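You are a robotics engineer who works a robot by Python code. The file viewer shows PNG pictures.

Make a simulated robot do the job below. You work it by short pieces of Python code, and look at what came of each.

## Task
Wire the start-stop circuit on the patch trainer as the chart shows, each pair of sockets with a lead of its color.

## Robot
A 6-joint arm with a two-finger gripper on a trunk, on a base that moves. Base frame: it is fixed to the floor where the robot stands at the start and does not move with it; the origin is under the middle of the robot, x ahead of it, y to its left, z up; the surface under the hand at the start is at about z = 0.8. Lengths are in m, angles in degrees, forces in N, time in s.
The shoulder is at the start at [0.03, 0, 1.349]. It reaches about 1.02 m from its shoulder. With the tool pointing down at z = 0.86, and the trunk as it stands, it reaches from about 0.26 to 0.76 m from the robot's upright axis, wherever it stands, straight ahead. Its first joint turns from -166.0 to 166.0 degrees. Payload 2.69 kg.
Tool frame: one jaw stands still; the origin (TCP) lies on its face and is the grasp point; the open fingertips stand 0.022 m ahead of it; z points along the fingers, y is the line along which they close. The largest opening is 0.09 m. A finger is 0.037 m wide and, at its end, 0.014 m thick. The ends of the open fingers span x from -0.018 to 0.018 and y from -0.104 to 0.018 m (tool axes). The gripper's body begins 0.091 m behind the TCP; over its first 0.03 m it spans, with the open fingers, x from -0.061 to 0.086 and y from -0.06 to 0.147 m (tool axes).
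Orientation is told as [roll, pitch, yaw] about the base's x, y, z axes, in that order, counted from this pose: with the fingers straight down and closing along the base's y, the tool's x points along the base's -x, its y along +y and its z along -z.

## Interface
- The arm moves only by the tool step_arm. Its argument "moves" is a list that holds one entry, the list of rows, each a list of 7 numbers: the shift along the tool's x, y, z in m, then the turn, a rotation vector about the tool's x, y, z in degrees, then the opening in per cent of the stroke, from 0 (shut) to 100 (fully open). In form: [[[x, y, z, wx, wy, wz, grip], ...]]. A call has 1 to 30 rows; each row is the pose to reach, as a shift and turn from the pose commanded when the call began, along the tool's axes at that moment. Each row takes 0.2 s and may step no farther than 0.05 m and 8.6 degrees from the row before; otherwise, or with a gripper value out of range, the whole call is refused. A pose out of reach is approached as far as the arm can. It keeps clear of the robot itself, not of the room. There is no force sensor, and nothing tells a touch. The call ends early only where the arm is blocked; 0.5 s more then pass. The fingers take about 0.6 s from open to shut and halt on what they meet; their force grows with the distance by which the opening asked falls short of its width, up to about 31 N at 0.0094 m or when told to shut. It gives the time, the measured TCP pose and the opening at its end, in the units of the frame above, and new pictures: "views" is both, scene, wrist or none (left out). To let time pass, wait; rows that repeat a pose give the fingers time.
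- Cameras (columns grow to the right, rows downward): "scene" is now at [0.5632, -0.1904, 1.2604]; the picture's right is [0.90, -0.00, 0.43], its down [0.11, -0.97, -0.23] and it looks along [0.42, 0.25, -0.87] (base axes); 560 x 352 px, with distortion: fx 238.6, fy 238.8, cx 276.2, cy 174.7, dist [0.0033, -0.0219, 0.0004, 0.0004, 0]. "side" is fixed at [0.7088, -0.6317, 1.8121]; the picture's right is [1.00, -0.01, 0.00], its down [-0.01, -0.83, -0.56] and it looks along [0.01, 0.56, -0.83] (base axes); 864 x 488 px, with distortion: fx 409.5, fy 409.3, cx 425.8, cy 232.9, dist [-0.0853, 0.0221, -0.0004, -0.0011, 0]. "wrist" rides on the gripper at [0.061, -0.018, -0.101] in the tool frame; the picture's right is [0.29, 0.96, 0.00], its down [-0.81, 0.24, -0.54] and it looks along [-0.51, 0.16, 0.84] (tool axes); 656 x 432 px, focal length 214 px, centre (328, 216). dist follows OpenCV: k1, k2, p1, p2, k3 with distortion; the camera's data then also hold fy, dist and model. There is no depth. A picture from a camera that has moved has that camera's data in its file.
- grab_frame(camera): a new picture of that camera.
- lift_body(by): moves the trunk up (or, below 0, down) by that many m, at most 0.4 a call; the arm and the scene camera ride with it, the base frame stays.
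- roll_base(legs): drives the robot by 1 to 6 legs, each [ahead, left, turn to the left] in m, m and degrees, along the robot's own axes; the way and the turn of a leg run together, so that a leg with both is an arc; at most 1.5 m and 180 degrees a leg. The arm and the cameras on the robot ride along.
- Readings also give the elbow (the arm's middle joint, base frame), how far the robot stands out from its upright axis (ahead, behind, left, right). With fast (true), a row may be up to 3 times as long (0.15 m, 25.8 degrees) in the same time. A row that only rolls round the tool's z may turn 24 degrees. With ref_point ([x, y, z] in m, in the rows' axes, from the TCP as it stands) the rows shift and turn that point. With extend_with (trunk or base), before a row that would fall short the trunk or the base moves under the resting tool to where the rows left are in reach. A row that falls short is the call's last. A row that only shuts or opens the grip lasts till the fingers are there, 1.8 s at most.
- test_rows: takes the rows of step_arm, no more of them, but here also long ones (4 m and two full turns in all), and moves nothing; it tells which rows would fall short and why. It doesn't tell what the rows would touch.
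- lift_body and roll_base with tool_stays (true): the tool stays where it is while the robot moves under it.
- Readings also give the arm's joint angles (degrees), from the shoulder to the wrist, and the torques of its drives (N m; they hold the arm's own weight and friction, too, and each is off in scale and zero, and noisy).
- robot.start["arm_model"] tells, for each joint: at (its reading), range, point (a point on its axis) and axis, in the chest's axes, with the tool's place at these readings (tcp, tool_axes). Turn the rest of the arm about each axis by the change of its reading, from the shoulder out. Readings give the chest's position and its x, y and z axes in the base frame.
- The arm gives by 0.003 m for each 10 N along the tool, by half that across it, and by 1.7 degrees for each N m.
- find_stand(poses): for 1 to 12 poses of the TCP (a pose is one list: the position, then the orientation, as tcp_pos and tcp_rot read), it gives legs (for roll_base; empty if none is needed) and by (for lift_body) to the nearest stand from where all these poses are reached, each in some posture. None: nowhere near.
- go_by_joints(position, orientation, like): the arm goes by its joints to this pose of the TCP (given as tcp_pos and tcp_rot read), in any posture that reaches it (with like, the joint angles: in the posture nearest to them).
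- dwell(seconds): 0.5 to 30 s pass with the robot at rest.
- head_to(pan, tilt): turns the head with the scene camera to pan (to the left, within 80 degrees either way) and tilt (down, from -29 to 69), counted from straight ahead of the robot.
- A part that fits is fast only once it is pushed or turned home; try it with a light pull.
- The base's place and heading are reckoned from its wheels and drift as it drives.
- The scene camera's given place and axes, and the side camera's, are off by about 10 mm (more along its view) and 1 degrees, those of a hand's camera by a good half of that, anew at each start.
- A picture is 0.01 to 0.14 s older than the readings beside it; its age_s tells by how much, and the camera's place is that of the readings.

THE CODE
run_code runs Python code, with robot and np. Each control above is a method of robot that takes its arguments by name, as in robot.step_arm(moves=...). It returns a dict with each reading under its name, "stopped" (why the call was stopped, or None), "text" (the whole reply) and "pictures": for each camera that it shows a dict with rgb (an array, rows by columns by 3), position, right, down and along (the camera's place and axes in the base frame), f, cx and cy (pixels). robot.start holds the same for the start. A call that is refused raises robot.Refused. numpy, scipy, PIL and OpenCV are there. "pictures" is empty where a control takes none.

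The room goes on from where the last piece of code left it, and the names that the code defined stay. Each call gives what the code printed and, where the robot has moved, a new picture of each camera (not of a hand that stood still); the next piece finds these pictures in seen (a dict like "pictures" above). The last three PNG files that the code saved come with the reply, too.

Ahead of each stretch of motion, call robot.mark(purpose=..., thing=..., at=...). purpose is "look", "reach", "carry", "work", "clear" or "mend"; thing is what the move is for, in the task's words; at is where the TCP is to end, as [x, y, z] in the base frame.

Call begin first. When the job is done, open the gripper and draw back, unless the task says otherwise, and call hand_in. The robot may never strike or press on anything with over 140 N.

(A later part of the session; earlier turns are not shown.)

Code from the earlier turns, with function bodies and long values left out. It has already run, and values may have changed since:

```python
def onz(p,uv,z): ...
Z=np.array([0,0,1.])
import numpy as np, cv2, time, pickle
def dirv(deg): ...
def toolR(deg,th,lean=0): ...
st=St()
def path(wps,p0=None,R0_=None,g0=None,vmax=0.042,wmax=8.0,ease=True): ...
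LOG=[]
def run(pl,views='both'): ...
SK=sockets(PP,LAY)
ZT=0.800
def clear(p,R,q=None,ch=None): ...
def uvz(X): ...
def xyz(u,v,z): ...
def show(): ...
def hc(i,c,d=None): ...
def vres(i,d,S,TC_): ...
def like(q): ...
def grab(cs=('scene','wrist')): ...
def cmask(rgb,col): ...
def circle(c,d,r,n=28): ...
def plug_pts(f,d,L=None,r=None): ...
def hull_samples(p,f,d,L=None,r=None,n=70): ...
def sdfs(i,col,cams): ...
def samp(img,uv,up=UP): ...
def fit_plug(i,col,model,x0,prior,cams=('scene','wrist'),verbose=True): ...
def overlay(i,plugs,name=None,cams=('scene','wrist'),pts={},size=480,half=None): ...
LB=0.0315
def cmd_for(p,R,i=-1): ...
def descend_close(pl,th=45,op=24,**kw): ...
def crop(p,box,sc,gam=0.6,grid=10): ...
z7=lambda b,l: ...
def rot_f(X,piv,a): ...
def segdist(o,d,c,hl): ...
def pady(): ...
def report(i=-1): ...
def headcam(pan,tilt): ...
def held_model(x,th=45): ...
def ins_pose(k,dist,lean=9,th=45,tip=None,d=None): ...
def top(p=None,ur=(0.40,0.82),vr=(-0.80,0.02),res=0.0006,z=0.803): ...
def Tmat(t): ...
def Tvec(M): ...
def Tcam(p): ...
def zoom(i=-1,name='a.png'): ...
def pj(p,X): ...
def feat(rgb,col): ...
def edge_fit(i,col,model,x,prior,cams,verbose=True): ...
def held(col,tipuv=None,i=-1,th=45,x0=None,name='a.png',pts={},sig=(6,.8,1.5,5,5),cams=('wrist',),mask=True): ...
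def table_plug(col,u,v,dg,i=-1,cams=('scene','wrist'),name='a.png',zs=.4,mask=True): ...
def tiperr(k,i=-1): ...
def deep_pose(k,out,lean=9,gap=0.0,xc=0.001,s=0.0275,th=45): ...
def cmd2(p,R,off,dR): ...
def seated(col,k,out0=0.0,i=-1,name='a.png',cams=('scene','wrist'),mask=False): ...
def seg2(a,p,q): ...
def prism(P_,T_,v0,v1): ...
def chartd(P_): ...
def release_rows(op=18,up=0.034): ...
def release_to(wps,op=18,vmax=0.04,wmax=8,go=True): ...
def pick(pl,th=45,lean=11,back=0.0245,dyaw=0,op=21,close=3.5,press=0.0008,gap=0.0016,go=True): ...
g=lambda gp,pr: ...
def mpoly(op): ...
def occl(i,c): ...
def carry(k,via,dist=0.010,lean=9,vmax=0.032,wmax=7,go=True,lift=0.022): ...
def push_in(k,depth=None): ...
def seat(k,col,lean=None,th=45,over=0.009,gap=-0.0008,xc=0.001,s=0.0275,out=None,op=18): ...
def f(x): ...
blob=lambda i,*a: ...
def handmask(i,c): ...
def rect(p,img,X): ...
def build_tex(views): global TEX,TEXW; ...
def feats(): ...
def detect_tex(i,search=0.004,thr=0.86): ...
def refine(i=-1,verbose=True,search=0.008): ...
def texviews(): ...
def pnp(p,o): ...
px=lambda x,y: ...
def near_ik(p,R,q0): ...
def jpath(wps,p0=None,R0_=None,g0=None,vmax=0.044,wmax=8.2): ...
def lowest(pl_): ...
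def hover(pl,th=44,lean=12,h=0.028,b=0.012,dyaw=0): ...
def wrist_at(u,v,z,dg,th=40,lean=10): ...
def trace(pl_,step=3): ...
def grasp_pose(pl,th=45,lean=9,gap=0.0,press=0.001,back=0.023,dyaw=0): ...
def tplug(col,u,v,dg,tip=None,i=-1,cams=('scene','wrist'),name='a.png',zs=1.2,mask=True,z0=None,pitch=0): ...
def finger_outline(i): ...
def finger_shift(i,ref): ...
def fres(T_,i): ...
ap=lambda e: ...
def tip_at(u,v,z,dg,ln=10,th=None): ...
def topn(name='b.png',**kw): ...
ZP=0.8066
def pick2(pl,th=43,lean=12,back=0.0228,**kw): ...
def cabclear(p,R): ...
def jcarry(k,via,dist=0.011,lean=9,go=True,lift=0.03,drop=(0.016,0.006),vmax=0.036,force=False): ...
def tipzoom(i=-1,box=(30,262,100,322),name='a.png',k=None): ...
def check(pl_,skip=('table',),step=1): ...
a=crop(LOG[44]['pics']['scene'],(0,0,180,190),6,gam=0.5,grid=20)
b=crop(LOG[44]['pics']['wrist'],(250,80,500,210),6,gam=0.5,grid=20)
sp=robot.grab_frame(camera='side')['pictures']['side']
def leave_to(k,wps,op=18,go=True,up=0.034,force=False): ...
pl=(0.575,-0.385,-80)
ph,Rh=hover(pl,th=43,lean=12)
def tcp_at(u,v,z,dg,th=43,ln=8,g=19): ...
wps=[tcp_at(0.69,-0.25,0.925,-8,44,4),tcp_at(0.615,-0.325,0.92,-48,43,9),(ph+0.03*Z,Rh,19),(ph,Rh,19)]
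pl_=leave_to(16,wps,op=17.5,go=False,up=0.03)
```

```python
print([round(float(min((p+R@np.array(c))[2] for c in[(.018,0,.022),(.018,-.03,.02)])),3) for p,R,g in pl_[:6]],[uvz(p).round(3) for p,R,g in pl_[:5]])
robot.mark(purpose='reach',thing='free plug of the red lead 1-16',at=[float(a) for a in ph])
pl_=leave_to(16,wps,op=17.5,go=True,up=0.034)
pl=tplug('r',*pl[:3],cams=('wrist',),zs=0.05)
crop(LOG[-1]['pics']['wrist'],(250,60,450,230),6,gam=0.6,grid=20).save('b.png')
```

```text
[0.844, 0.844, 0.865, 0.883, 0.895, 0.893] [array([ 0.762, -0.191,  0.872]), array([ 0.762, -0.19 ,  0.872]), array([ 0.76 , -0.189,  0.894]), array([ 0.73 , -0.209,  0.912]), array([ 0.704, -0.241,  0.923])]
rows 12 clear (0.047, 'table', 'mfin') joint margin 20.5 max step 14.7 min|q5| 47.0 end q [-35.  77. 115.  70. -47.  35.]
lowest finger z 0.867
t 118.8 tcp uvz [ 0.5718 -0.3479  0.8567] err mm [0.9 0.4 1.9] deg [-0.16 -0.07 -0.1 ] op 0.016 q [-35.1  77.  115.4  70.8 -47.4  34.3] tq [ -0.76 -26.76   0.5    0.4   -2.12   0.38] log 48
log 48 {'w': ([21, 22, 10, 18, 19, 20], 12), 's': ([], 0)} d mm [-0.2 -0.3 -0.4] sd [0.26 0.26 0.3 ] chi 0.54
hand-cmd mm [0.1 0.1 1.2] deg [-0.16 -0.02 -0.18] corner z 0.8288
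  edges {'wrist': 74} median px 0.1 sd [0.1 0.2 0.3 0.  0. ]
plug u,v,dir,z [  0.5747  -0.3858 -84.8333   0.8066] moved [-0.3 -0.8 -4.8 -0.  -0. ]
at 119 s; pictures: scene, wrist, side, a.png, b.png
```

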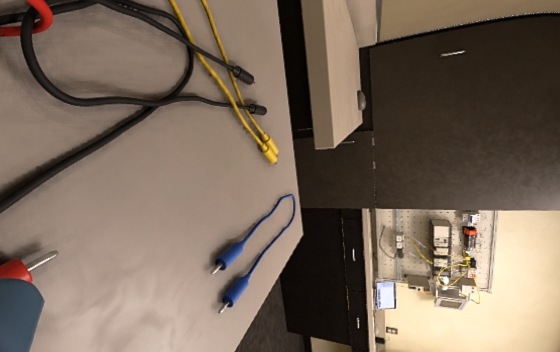

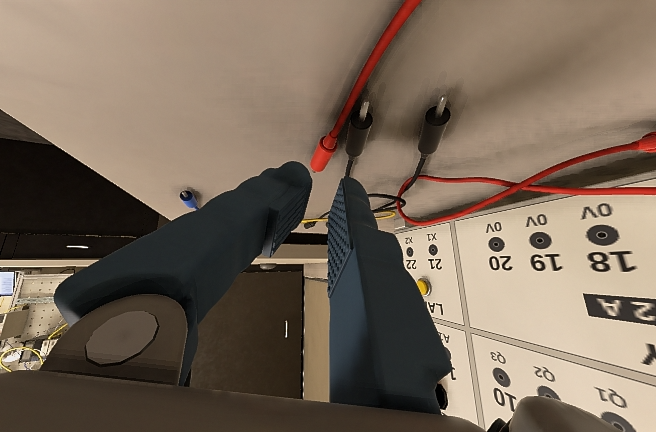

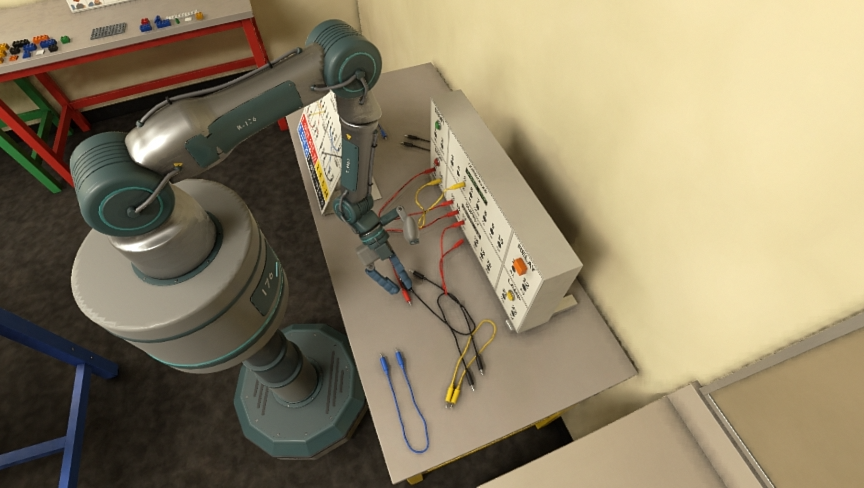

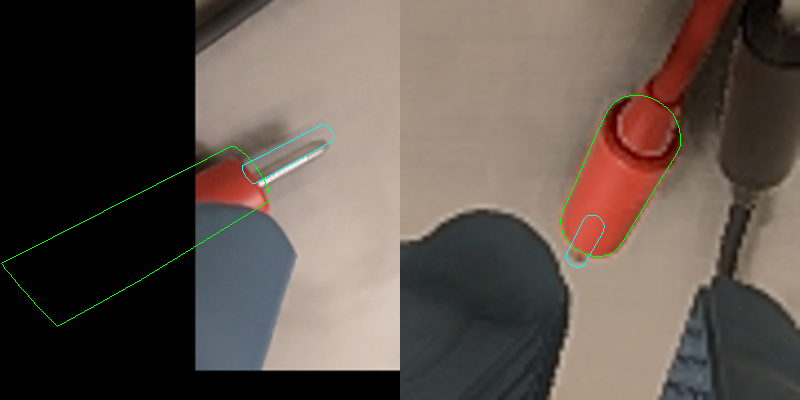

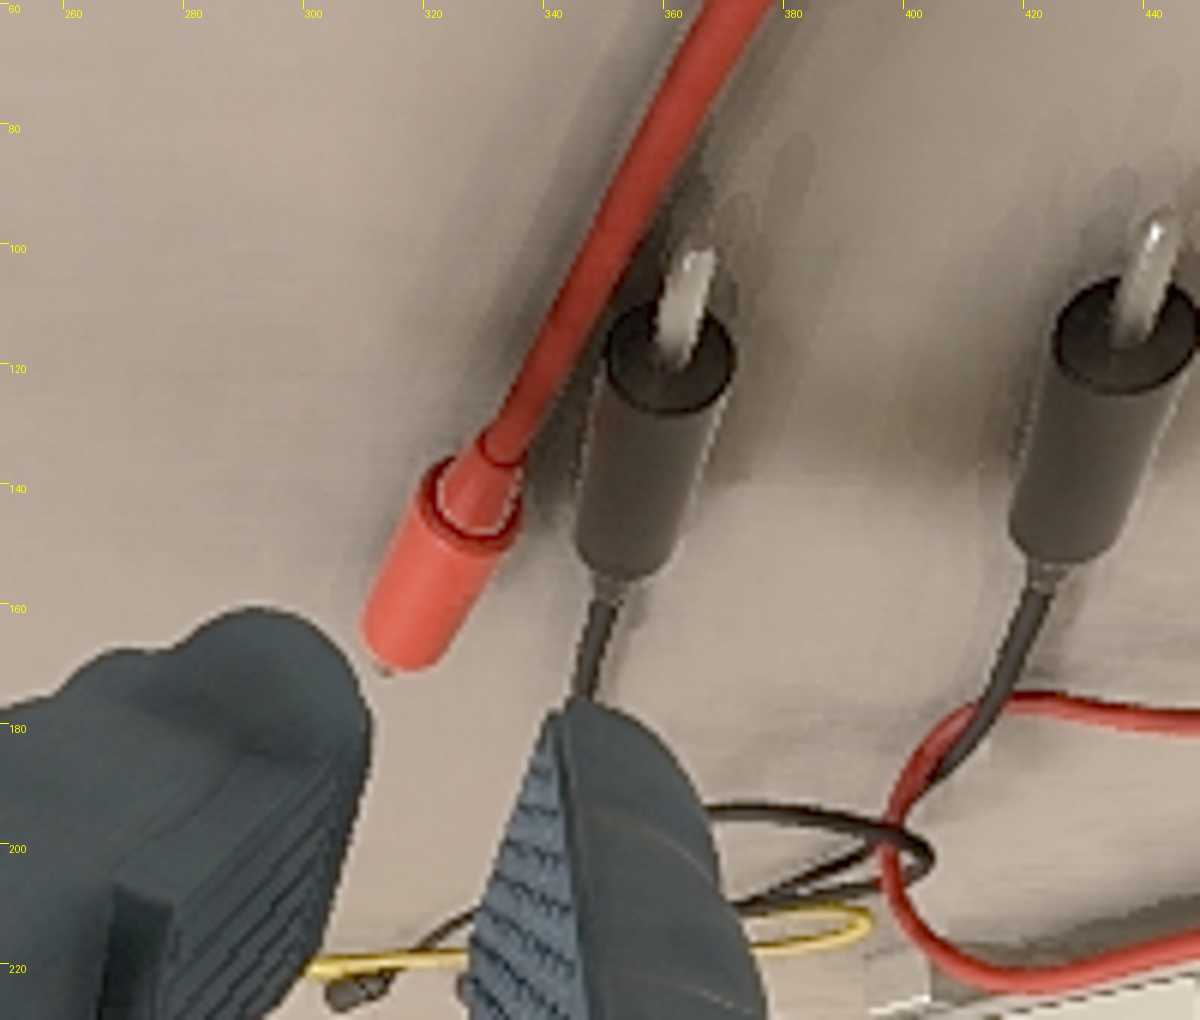

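```python
k1=tplug('k',0.579,-0.322,108,cams=('wrist',),zs=0.05,name='a.png')
k1b=tplug('k',0.617,-0.302,125,cams=('wrist',),zs=0.05,name='b.png')
def inplug(pl,X): 
    d=dirv(pl[2]);l=np.cross(Z,d);e=np.asarray(X)-xyz(pl[0],pl[1],ZT);return (np.array([e@d,e@l,e@Z])*1e3).round(1)
f=xyz(k1[0],k1[1],ZP)
for s in(0,LB,LB+.009,LB+.03): print(s,inplug(pl,f-s*dirv(k1[2])))
w=hc(48,'wrist')
for uv in[(351,158),(347,175)]: print(inplug(pl,onz(w,uv,0.804)))
```

```text
edges {'wrist': 55} median px 0.53 sd [0.1 0.2 0.3 0.1 0.1]
plug u,v,dir,z [  0.5768  -0.3169 110.4042   0.8066] moved [-2.2  5.1  2.4 -0.   0. ]
  edges {'wrist': 61} median px 0.4 sd [0.2 0.2 0.3 0.1 0.1]
plug u,v,dir,z [  0.6158  -0.3065 127.0152   0.8066] moved [-1.2 -4.5  2.  -0.  -0. ]
0 [-68.3   8.3   6.6]
0.0315 [-38.   16.6   6.6]
0.0405 [-29.3  19.    6.6]
0.0615 [-9.  24.5  6.6]
[-12.2  24.2   4. ]
[18.8 32.9  4. ]
at 119 s; pictures: a.png, b.png
```

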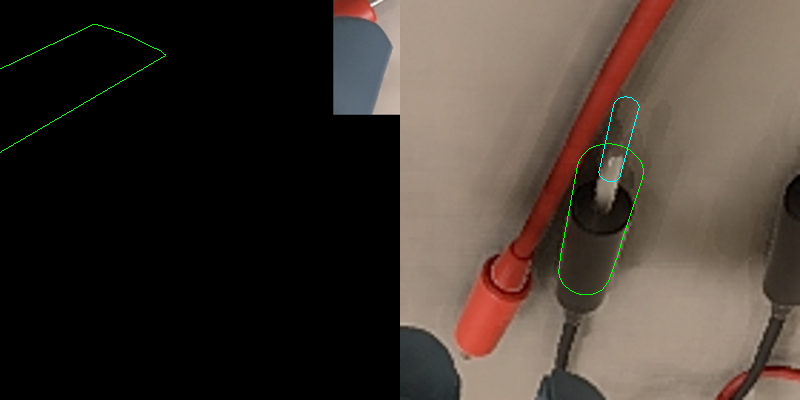

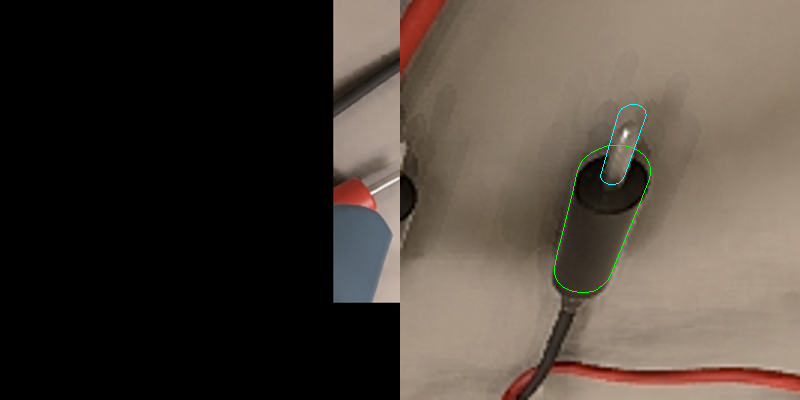

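```python
def click(fpx,rpx,i=-1,c='wrist',z=None):
    w=hc(i%len(LOG),c);f=uvz(onz(w,fpx,z or ZP));r=uvz(onz(w,rpx,z or ZP));e=f-r
    print('click len',np.linalg.norm(e).round(4));return f[0],f[1],float(np.degrees(np.arctan2(e[1],e[0])))
k1=tplug('k',*click((361.3,119),(353.5,147.5)),cams=('wrist',),zs=0.05,name='a.png',mask=False)
f=xyz(k1[0],k1[1],ZP)
for s in(0,LB,LB+.009,LB+.03): print(s,inplug(pl,f-s*dirv(k1[2])))
p,R=grasp_pose(pl,th=43,lean=12,gap=0.0006,press=0.0024,back=0.0228)
for c in[(.018,.003,.022),(.018,.018,.022),(.018,.003,.007),(.018,.018,.007)]: print(c,inplug(pl,p+R@np.array(c)))
```

```text
click len 0.0294
  edges {'wrist': 69} median px 0.42 sd [0.1 0.1 0.3 0.1 0.1]
plug u,v,dir,z [  0.5799  -0.3253 110.4404   0.8066] moved [-0.2  0.3  0.7 -0.   0. ]
0 [-59.7  10.7   6.6]
0.0315 [-29.4  19.    6.6]
0.0405 [-20.7  21.4   6.6]
0.0615 [-0.4 26.9  6.6]
(0.018, 0.003, 0.022) [-22.8   9.   -1.7]
(0.018, 0.018, 0.022) [-22.8  23.6   1.4]
(0.018, 0.003, 0.007) [-33.    6.7   9. ]
(0.018, 0.018, 0.007) [-33.   21.3  12.1]
at 119 s; pictures: a.png
```

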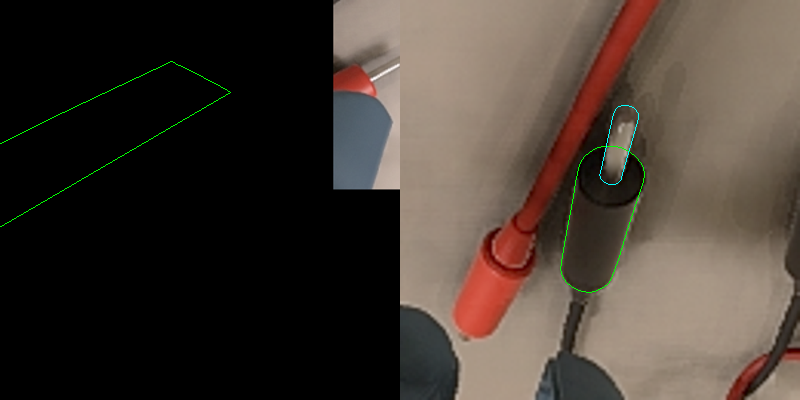

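```python
def shift_pl(pl,a=0,l=0):
    t=np.radians(pl[2]);return (pl[0]+a*np.cos(t)-l*np.sin(t),pl[1]+a*np.sin(t)+l*np.cos(t),*pl[2:])
g_=lambda pl_,gp,pr,bk:cmd_for(*grasp_pose(pl_,th=43,lean=12,gap=gp,press=pr,back=bk))
pl2=shift_pl(pl,l=-0.010)
A=g_(pl,0.002,-0.016,0.014);B=g_(pl,0.0012,-0.0035,0.012);C=g_(pl,0.0,-0.0015,0.013);D_=g_(shift_pl(pl,l=-0.005),0,-0.001,0.014);E=g_(pl2,0,-0.001,0.015);F=g_(pl2,0.002,-0.003,0.0228)
rows=path([(*A,19),(*B,19)],vmax=0.02,wmax=6)+[(*C,19),(*D_,19),(*E,19),(*E,19),(*F,19)]
check(rows)
robot.mark(purpose='reach',thing='free plug of the red lead 1-16, eased off the black plug',at=[float(a) for a in F[0]])
run(rows);show();refine();report()
pl=tplug('r',*pl2[:3],cams=('wrist',),zs=0.05)
crop(LOG[-1]['pics']['wrist'],(270,100,420,230),7,gam=0.6,grid=20).save('b.png')
```

```text
rows 9 clear (0.02, 'table', 'mfin') joint margin 32.2 max step 1.8 min|q5| 46.0 end q [-33.  81. 112.  73. -46.  35.]
t 121.0 tcp uvz [ 0.5633 -0.3617  0.8304] err mm [0.6 0.4 0.8] deg [0.18 0.02 0.02] op 0.016 q [-33.4  80.5 112.1  72.9 -46.5  35. ] tq [ -1.25 -27.25   0.31   0.53  -1.95   0.33] log 49
log 49 {'w': ([11, 21, 22, 19, 20], 6), 's': ([], 0)} d mm [ 0.2 -0.4  0.1] sd [0.39 0.28 0.31] chi 0.22
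hand-cmd mm [-0.2  0.5  0.5] deg [0.09 0.04 0.07] corner z 0.803
  edges {'wrist': 66} median px 0.17 sd [0.1 0.3 0.3 0.  0. ]
plug u,v,dir,z [  0.5594  -0.3862 -95.4165   0.8066] moved [ -5.3   0.5 -10.6   0.    0. ]
at 121 s; pictures: scene, wrist, side, a.png, b.png
```

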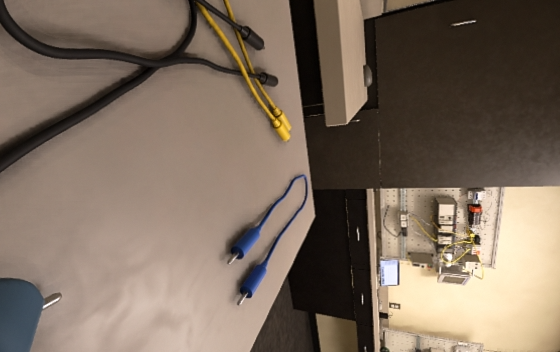

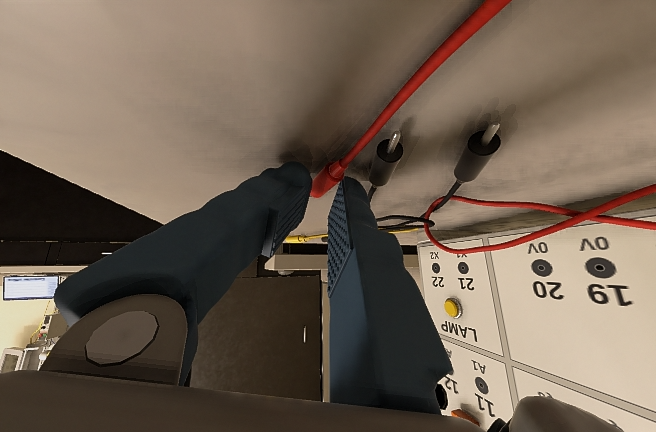

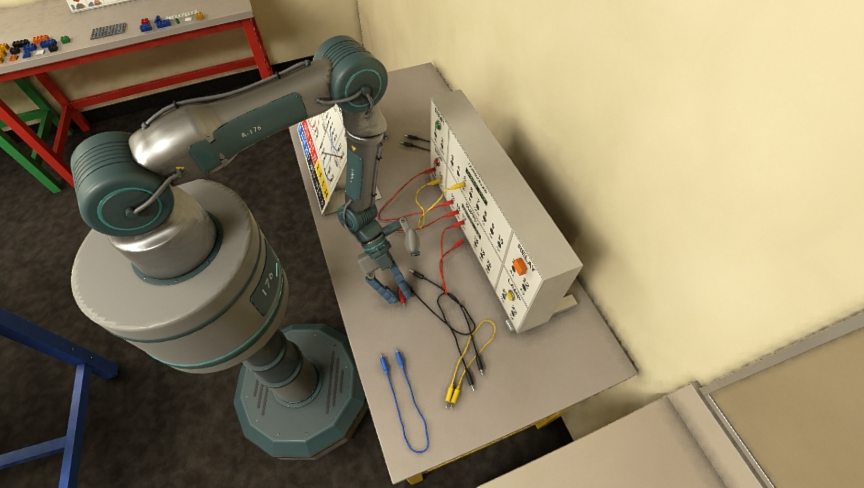

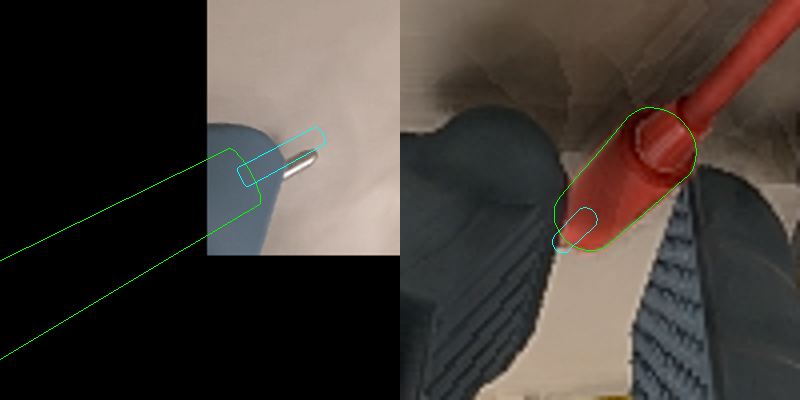

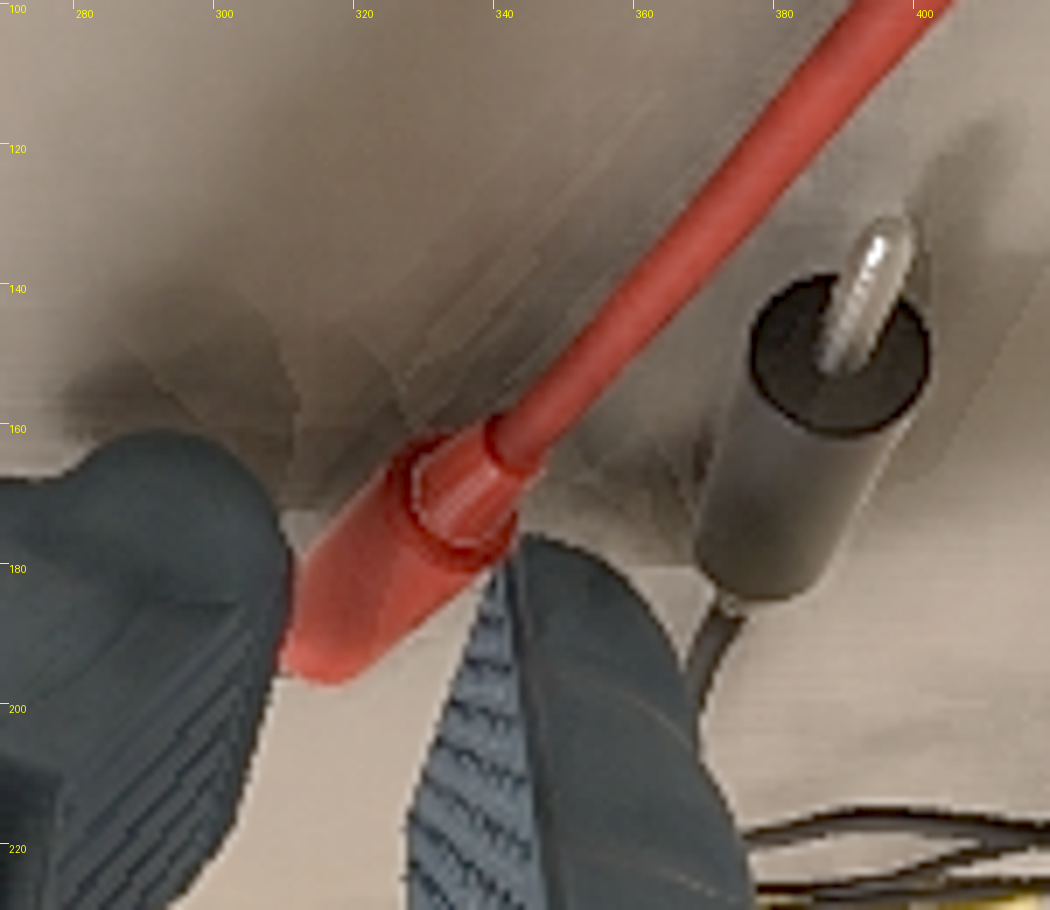

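```python
def pick_low(pl,th=43,lean=12,back=0.0228,dyaw=0,op=19,close=4.5,press=0.0024,gap=0.0006):
    g=lambda gp,pr:cmd_for(*grasp_pose(pl,th=th,lean=lean,gap=gp,press=pr,back=back,dyaw=dyaw))
    p1,R=g(gap+0.001,-0.002);p2,_=g(gap,press)
    pl_=path([(p1,R,op)],vmax=0.02,wmax=6,ease=False)+[(p2,R,op),(p2,R,op),(p2,R,close)]
    st.th=th;st.lean=lean
    if check(pl_): run(pl_);show();refine();report();zoom()
robot.mark(purpose='reach',thing='free plug of the red lead 1-16',at=[float(a) for a in grasp_pose(pl,43,12)[0]])
pick_low(pl,dyaw=3)
```

```text
rows 5 clear (0.017, 'table', 'mfin') joint margin 36.7 max step 5.5 min|q5| 45.0 end q [-33.  81. 108.  84. -45.  31.]
t 122.4 tcp uvz [ 0.5621 -0.3634  0.8263] err mm [ 0.2 -1.3  1.4] deg [-0.08  0.01 -0.32] op 0.0094 q [-33.6  81.  108.2  84.  -44.6  30.9] tq [ -0.9  -25.37  -0.12   0.18  -0.73   0.21] log 50
log 50 {'w': ([12, 21, 22, 20], 3), 's': ([], 0)} d mm [0.4 0.4 0.3] sd [0.47 0.31 0.34] chi 0.23
hand-cmd mm [-0.2  0.   1.1] deg [-0.03 -0.11 -0.25] corner z 0.7987
at 122 s; pictures: scene, wrist, side, a.png
```

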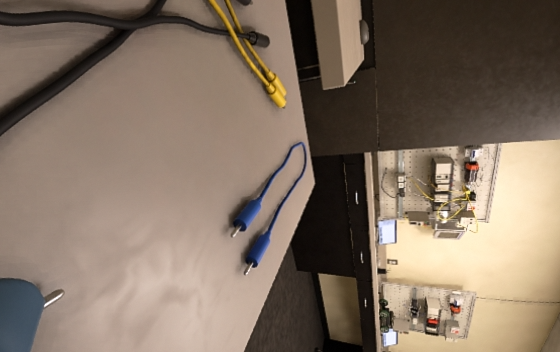

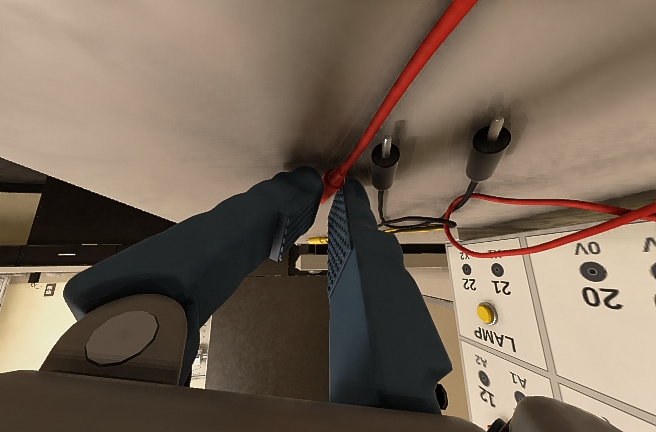

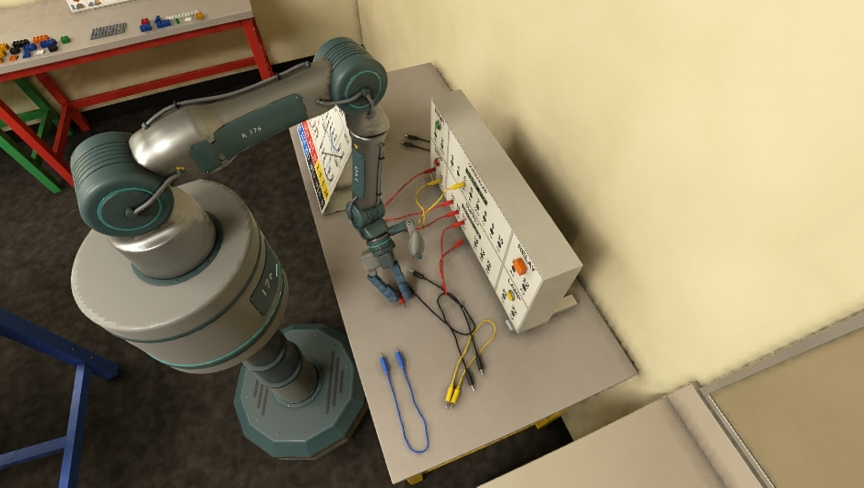

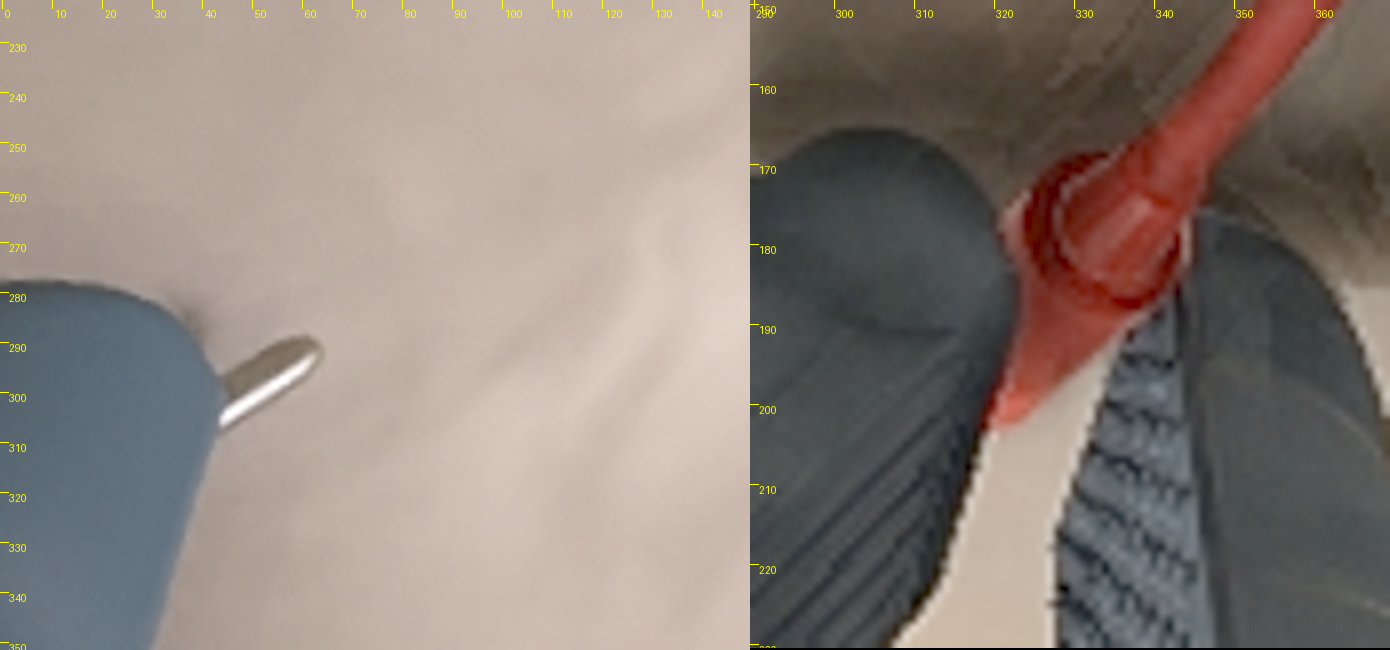

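```python
REF=finger_outline(45)
def fshift(i=-1):
    s=finger_shift(i%len(LOG),REF);print('scene shift',s);return s[0]
sh=fshift()
held('r',np.array([63.5,291])-sh,th=43)
print('room',(st.tip-[-.018,0,.022])@st.d)
for ln in(10,15,20,25,30):
    p,R=ins_pose(1,0.0,ln,43);p2,R2=deep_pose(1,0.009,ln);q=near_ik(p,R,st.q);q2=near_ik(p2,R2,st.q);print(ln,clear(p,R,q,st.ch),q.round(),clear(p2,R2,q2,st.ch),q2.round())
```

```text
scene shift (array([4.1584, 4.6075]), np.float64(0.17778549565730267))
  edges {'wrist': 41} median px 0.2 sd [0.1 0.2 0.3 0.5 0.3]
held x [-2.9 -0.3  4.1  0.4 -6.6] tip [-0.0143 -0.0094  0.037 ] world tip [ 0.5544 -0.3976  0.8071] dir [-0.1615 -0.9868 -0.0158]
room 0.008468078826090592
10 (0.031, 'trainer', 'mfin') [-47.  56. 109.  14. -30.   9.] (0.024, 'chart', 'wcam') [-50.  58. 108.  26. -33.   5.]
15 (0.031, 'trainer', 'mfin') [-45.  56. 110.   4. -32.  20.] (0.026, 'chart', 'wcam') [-48.  58. 109.  18. -34.  16.]
20 (0.031, 'trainer', 'mfin') [-43.  57. 111.  -3. -36.  28.] (0.028, 'chart', 'wcam') [-47.  58. 110.   9. -37.  25.]
25 (0.031, 'trainer', 'mfin') [-42.  57. 111. -10. -39.  36.] (0.031, 'chart', 'wcam') [-45.  58. 111.   2. -40.  33.]
30 (0.031, 'trainer', 'mfin') [-40.  58. 112. -15. -44.  42.] (0.033, 'chart', 'wcam') [-44.  59. 112.  -4. -43.  40.]
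at 122 s; pictures: a.png
```

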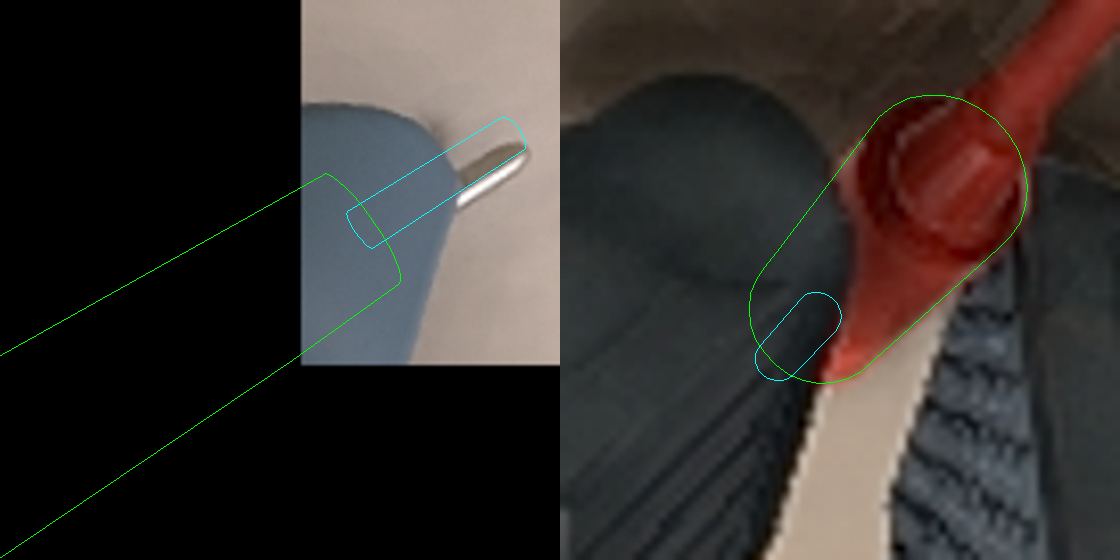

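```python
via=[tip_at(0.585,-0.345,0.91,-72,12),tip_at(0.655,-0.22,1.015,-25,17),tip_at(0.735,-0.085,1.03,0,20)]
pl_=jcarry(1,via,lean=20,go=False);trace(pl_,2);print([cabclear(p,R) for p,R,g in pl_[::2]])
```

```text
rows 18 clear (0.026, 'chart', 'wcam') joint margin 8.4 max step 7.7 min|q5| 37.0 end q [-44.  56. 112.  -3. -37.  28.]
0 [ 0.562 -0.362  0.842] [-33.  79. 110.  84. -45.  30.] (0.034, 'table', 'mfin')
2 [ 0.568 -0.333  0.9  ] [-37.  71. 119.  77. -46.  31.] (0.093, 'table', 'mfin')
4 [ 0.587 -0.302  0.947] [-40.  64. 127.  64. -48.  31.] (0.106, 'chest', 'wrist')
6 [ 0.608 -0.272  0.99 ] [-40.  57. 133.  48. -51.  31.] (0.089, 'chest', 'wrist')
8 [ 0.62  -0.232  1.023] [-40.  52. 137.  33. -53.  30.] (0.074, 'chest', 'wrist')
10 [ 0.631 -0.178  1.035] [-40.  50. 138.  18. -53.  29.] (0.077, 'chest', 'wrist')
12 [ 0.664 -0.117  1.038] [-40.  50. 131.   5. -46.  29.] (0.083, 'chart', 'body')
14 [ 0.71  -0.067  1.051] [-42.  50. 123.  -0. -41.  28.] (0.059, 'chart', 'wcam')
16 [ 0.735 -0.016  1.029] [-45.  55. 115.  -2. -38.  28.] (0.026, 'chart', 'wcam')
17 [ 0.748 -0.017  1.024] [-44.  56. 112.  -3. -37.  28.] (0.035, 'chart', 'wcam')
[(0.074, 'y1', 'head'), (0.091, 'y1', 'head'), (0.109, 'y1', 'head'), (0.119, 'y1', 'ffin'), (0.118, 'y1', 'ffin'), (0.122, 'y1', 'ffin'), (0.098, 'y1', 'mfin'), (0.107, 'y1', 'mfin'), (0.126, 'y1', 'mfin')]
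at 122 s; pictures: none, as the robot has not moved
```

```python
robot.mark(purpose='carry',thing='red plug to socket 1',at=[float(a) for a in pl_[-1][0]])
pl_=jcarry(1,via,lean=20,go=True);fshift();tipzoom(name='b.png')
```

```text
rows 18 clear (0.026, 'chart', 'wcam') joint margin 8.4 max step 7.7 min|q5| 37.0 end q [-44.  56. 112.  -3. -37.  28.]
t 126.5 tcp uvz [ 0.7469 -0.0161  1.0238] err mm [-0.7  1.  -0.3] deg [-0.09 -0.08 -0.25] op 0.0094 q [-44.6  55.9 112.7  -1.2 -37.1  27.3] tq [ -0.48 -29.05  -6.17   0.28  -2.42   0.22] log 51
log 51 {'w': ([3, 4], 11), 's': ([1], 5)} d mm [ 0.5  0.2 -0.5] sd [0.07 0.08 0.13] chi 0.55
hand-cmd mm [-0.1  0.9 -0.3] deg [-0.01  0.04 -0.2 ] corner z 0.9981
scene shift (array([-0.4232, -0.5208]), np.float64(0.10827193246152203))
model tip px [ 59.4 286.4]
at 127 s; pictures: scene, wrist, side, a.png, b.png
```

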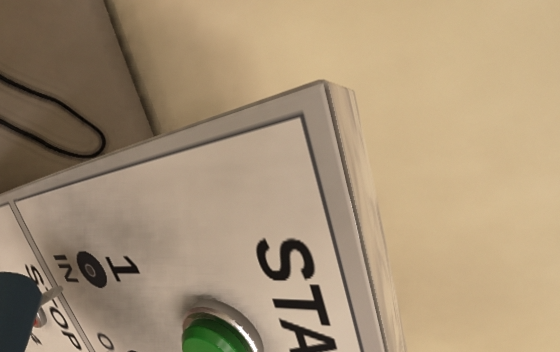

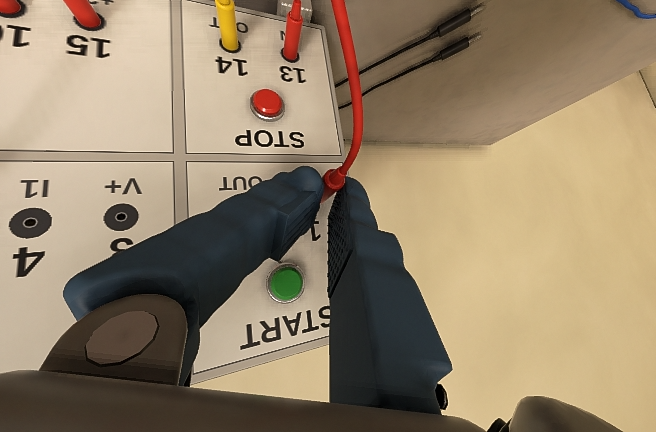

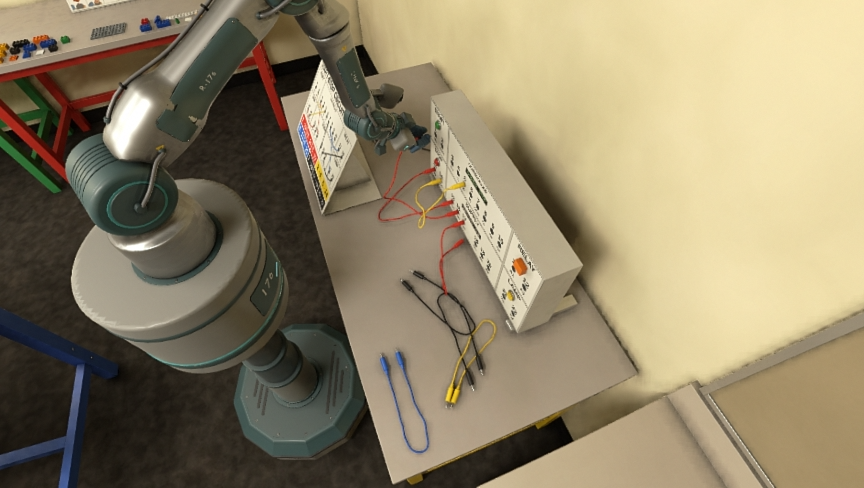

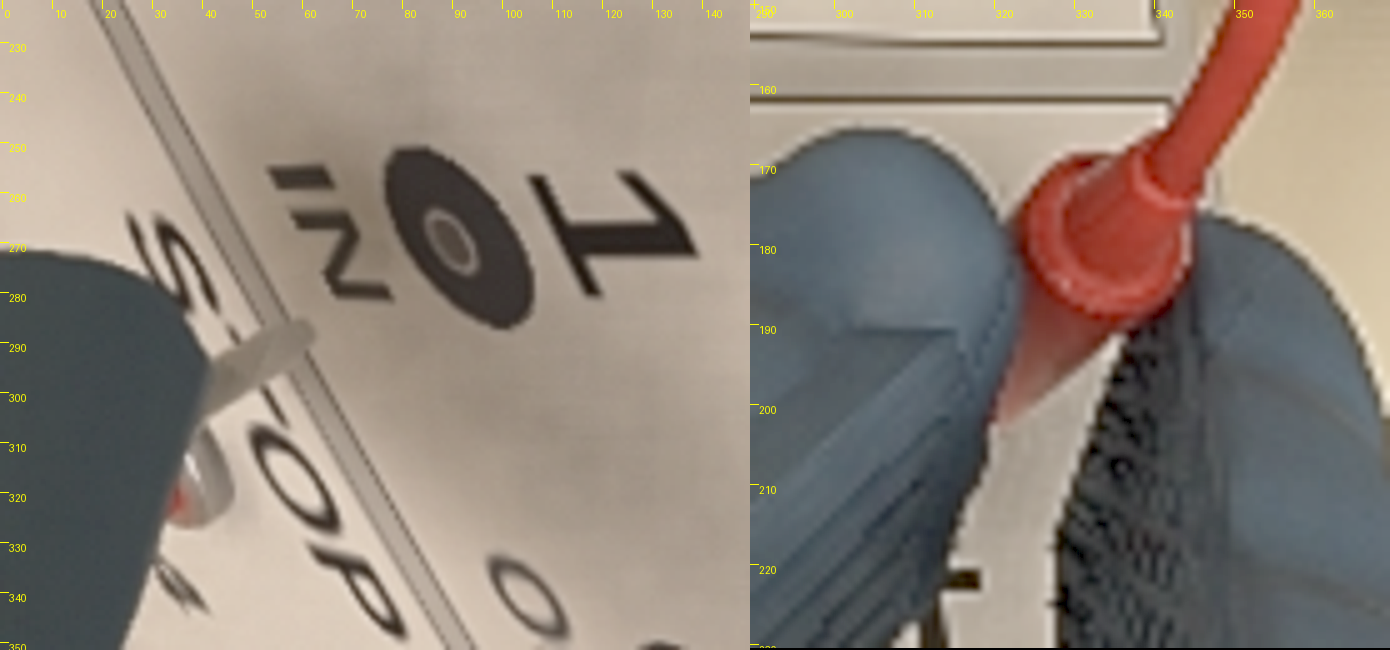

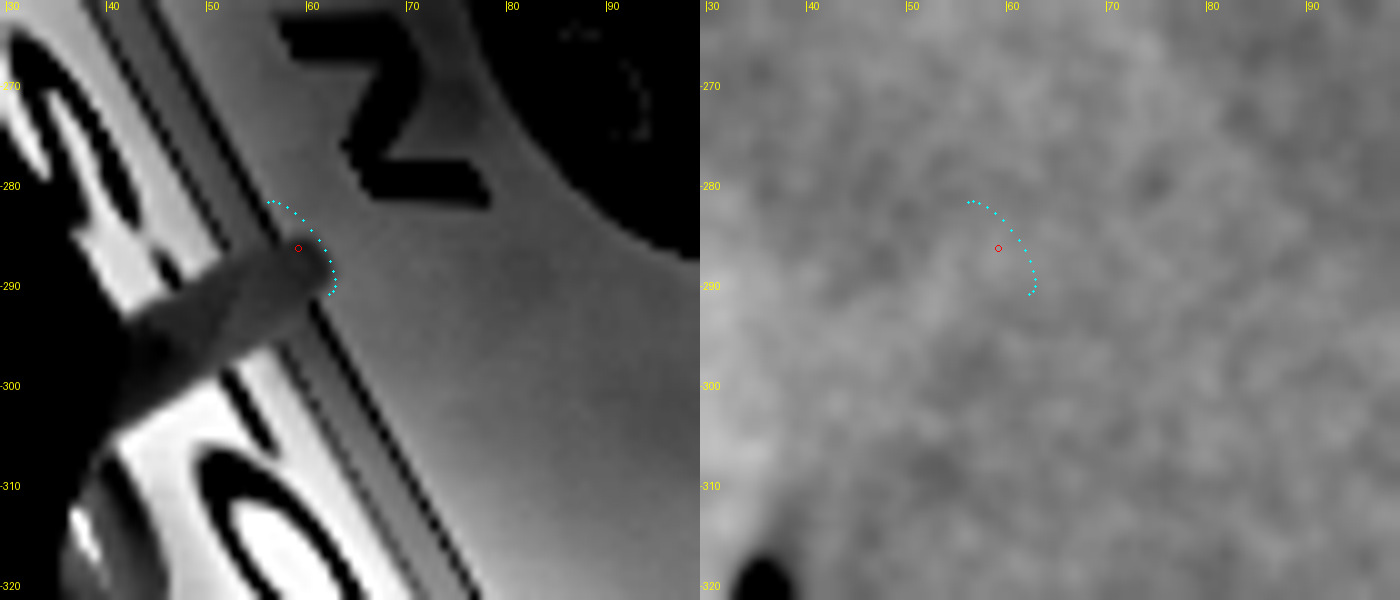

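```python
held('r',(61.3,287.5),th=43,x0=st.hx,pts={1:SK[1]},name=None)
robot.mark(purpose='work',thing='push red plug into socket 1',at=[float(a) for a in ins_pose(1,-0.008,20,43)[0]])
push_in(1,0.0072)
```

```text
edges {'wrist': 41} median px 0.13 sd [0.1 0.1 0.2 0.4 0.3]
held x [-2.5 -0.4  4.1  0.4 -7.7] tip [-0.0146 -0.0103  0.0371] world tip [ 0.7843 -0.016   1.0053] dir [ 0.9997 -0.022  -0.0071]
tip - 1 [-10.7  -0.   -0.5]
tip - socket mm [-10.7  -0.   -0.5] dir [ 1.    -0.022 -0.007]
t 127.9 tcp uvz [ 0.7652 -0.017   1.0235] err mm [-1.7  0.8 -0.8] deg [-0.05  0.21  0.15] op 0.0087 q [-42.9  56.8 109.9  -5.3 -35.4  28.4] tq [  0.46 -31.18  -7.54   0.51  -3.01   0.47] log 52
log 52 {'w': ([3], 10), 's': ([], 1)} d mm [ 0.1 -0.8 -0.2] sd [0.12 0.1  0.12] chi 0.56
hand-cmd mm [-1.6 -0.  -0.8] deg [-0.07  0.1   0.16] corner z 0.9978
tip - socket mm [ 7.2 -0.7 -0.6] dir [ 1.     0.006 -0.001]
room mm 9.1
at 128 s; pictures: scene, wrist, side, a.png
```

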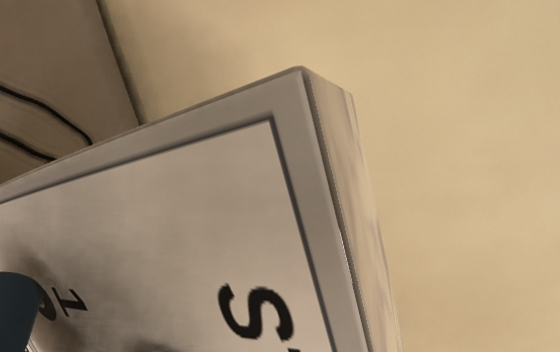

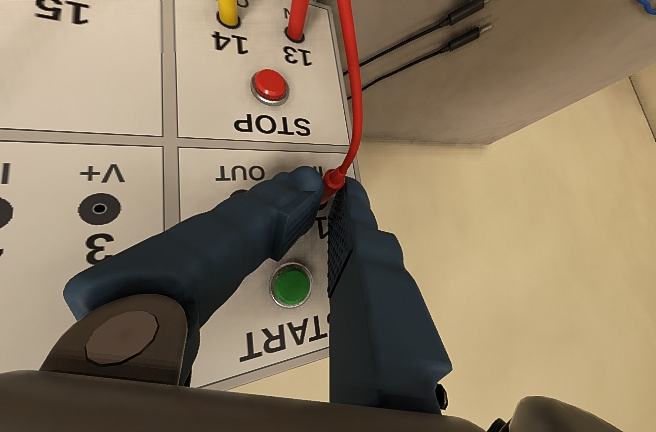

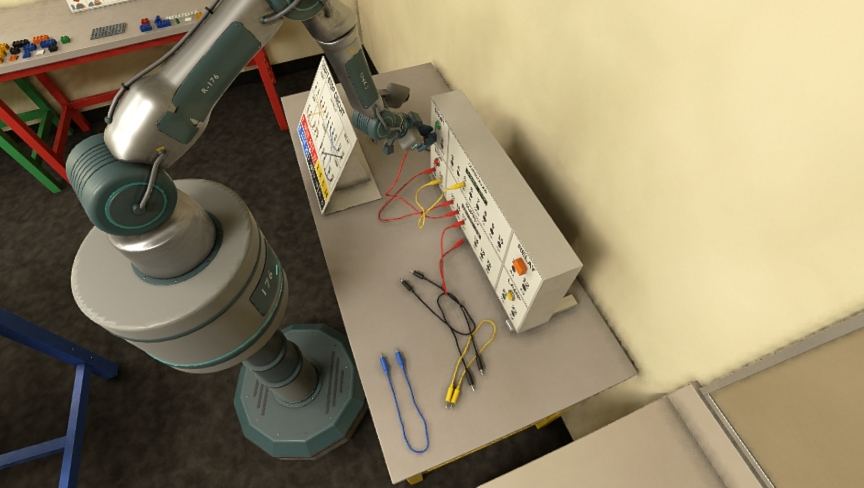

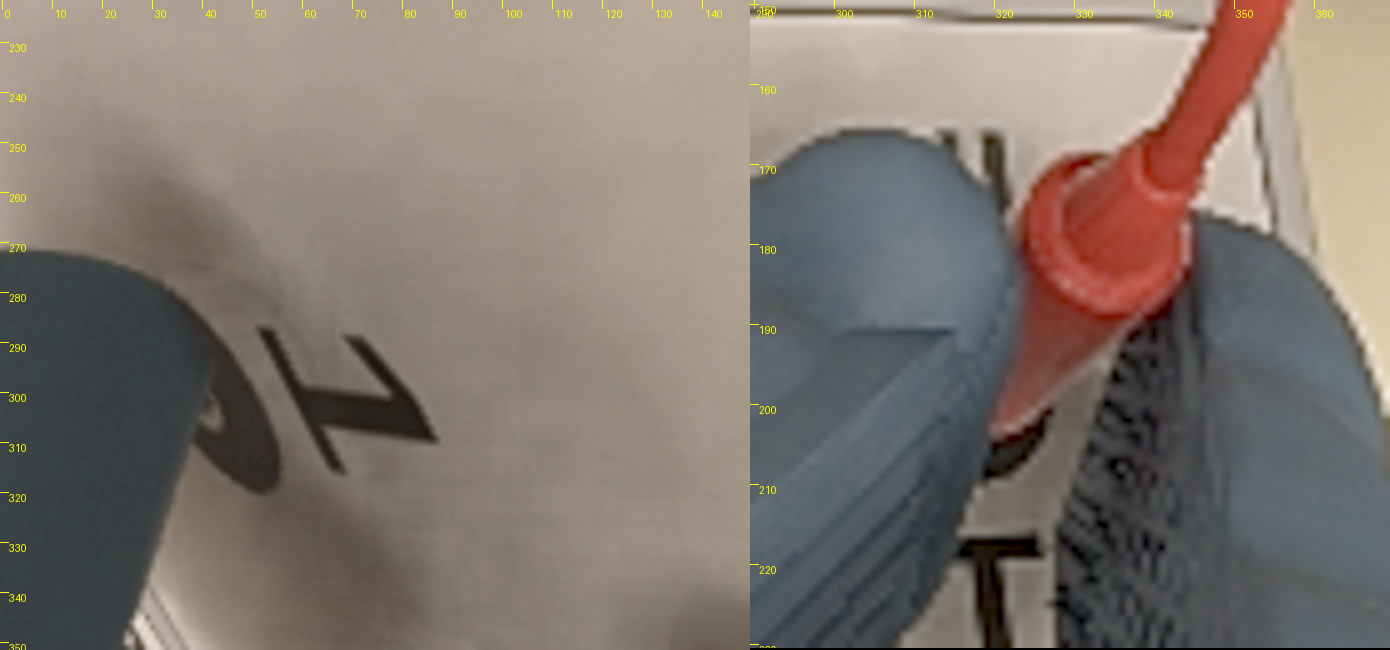

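```python
robot.mark(purpose='work',thing='press red plug home in socket 1 and try it',at=[float(a) for a in deep_pose(1,0,20)[0]])
seat(1,'r',lean=20,th=45,op=18.5);topn()
```

```text
tip - socket mm [ 7.2 -0.7 -0.6] dir [ 1.     0.006 -0.001]
rows 13 clear (0.022, 'trainer', 'mfin') joint margin 37.0 max step 7.5 min|q5| 35.0 end q [-46.  58. 109.   8. -36.  25.]
t 131.3 tcp uvz [ 0.7636 -0.0139  1.0136] err mm [ 2.5  0.8 -0.1] deg [-0.02 -0.13  0.48] op 0.0107 q [-46.2  58.  109.3   8.5 -36.1  24.7] tq [  0.96 -28.51  -3.34   0.72  -1.09   0.59] log 53
log 53 {'w': ([4], 10), 's': ([], 1)} d mm [ 0.1 -0.2 -0.2] sd [0.12 0.11 0.16] chi 0.53
hand-cmd mm [ 2.2  1.  -0.4] deg [ 0.   -0.04  0.44] corner z 0.9876
  edges {'scene': 23, 'wrist': 32} median px 0.18 sd [0.1 0.3 0.4 0.1 0.1]
socket 1 gap mm 0.2 pitch,yaw [ 0.3 -2. ] off [-0.2 -0.6]
at 131 s; pictures: scene, wrist, side, a.png, b.png
```

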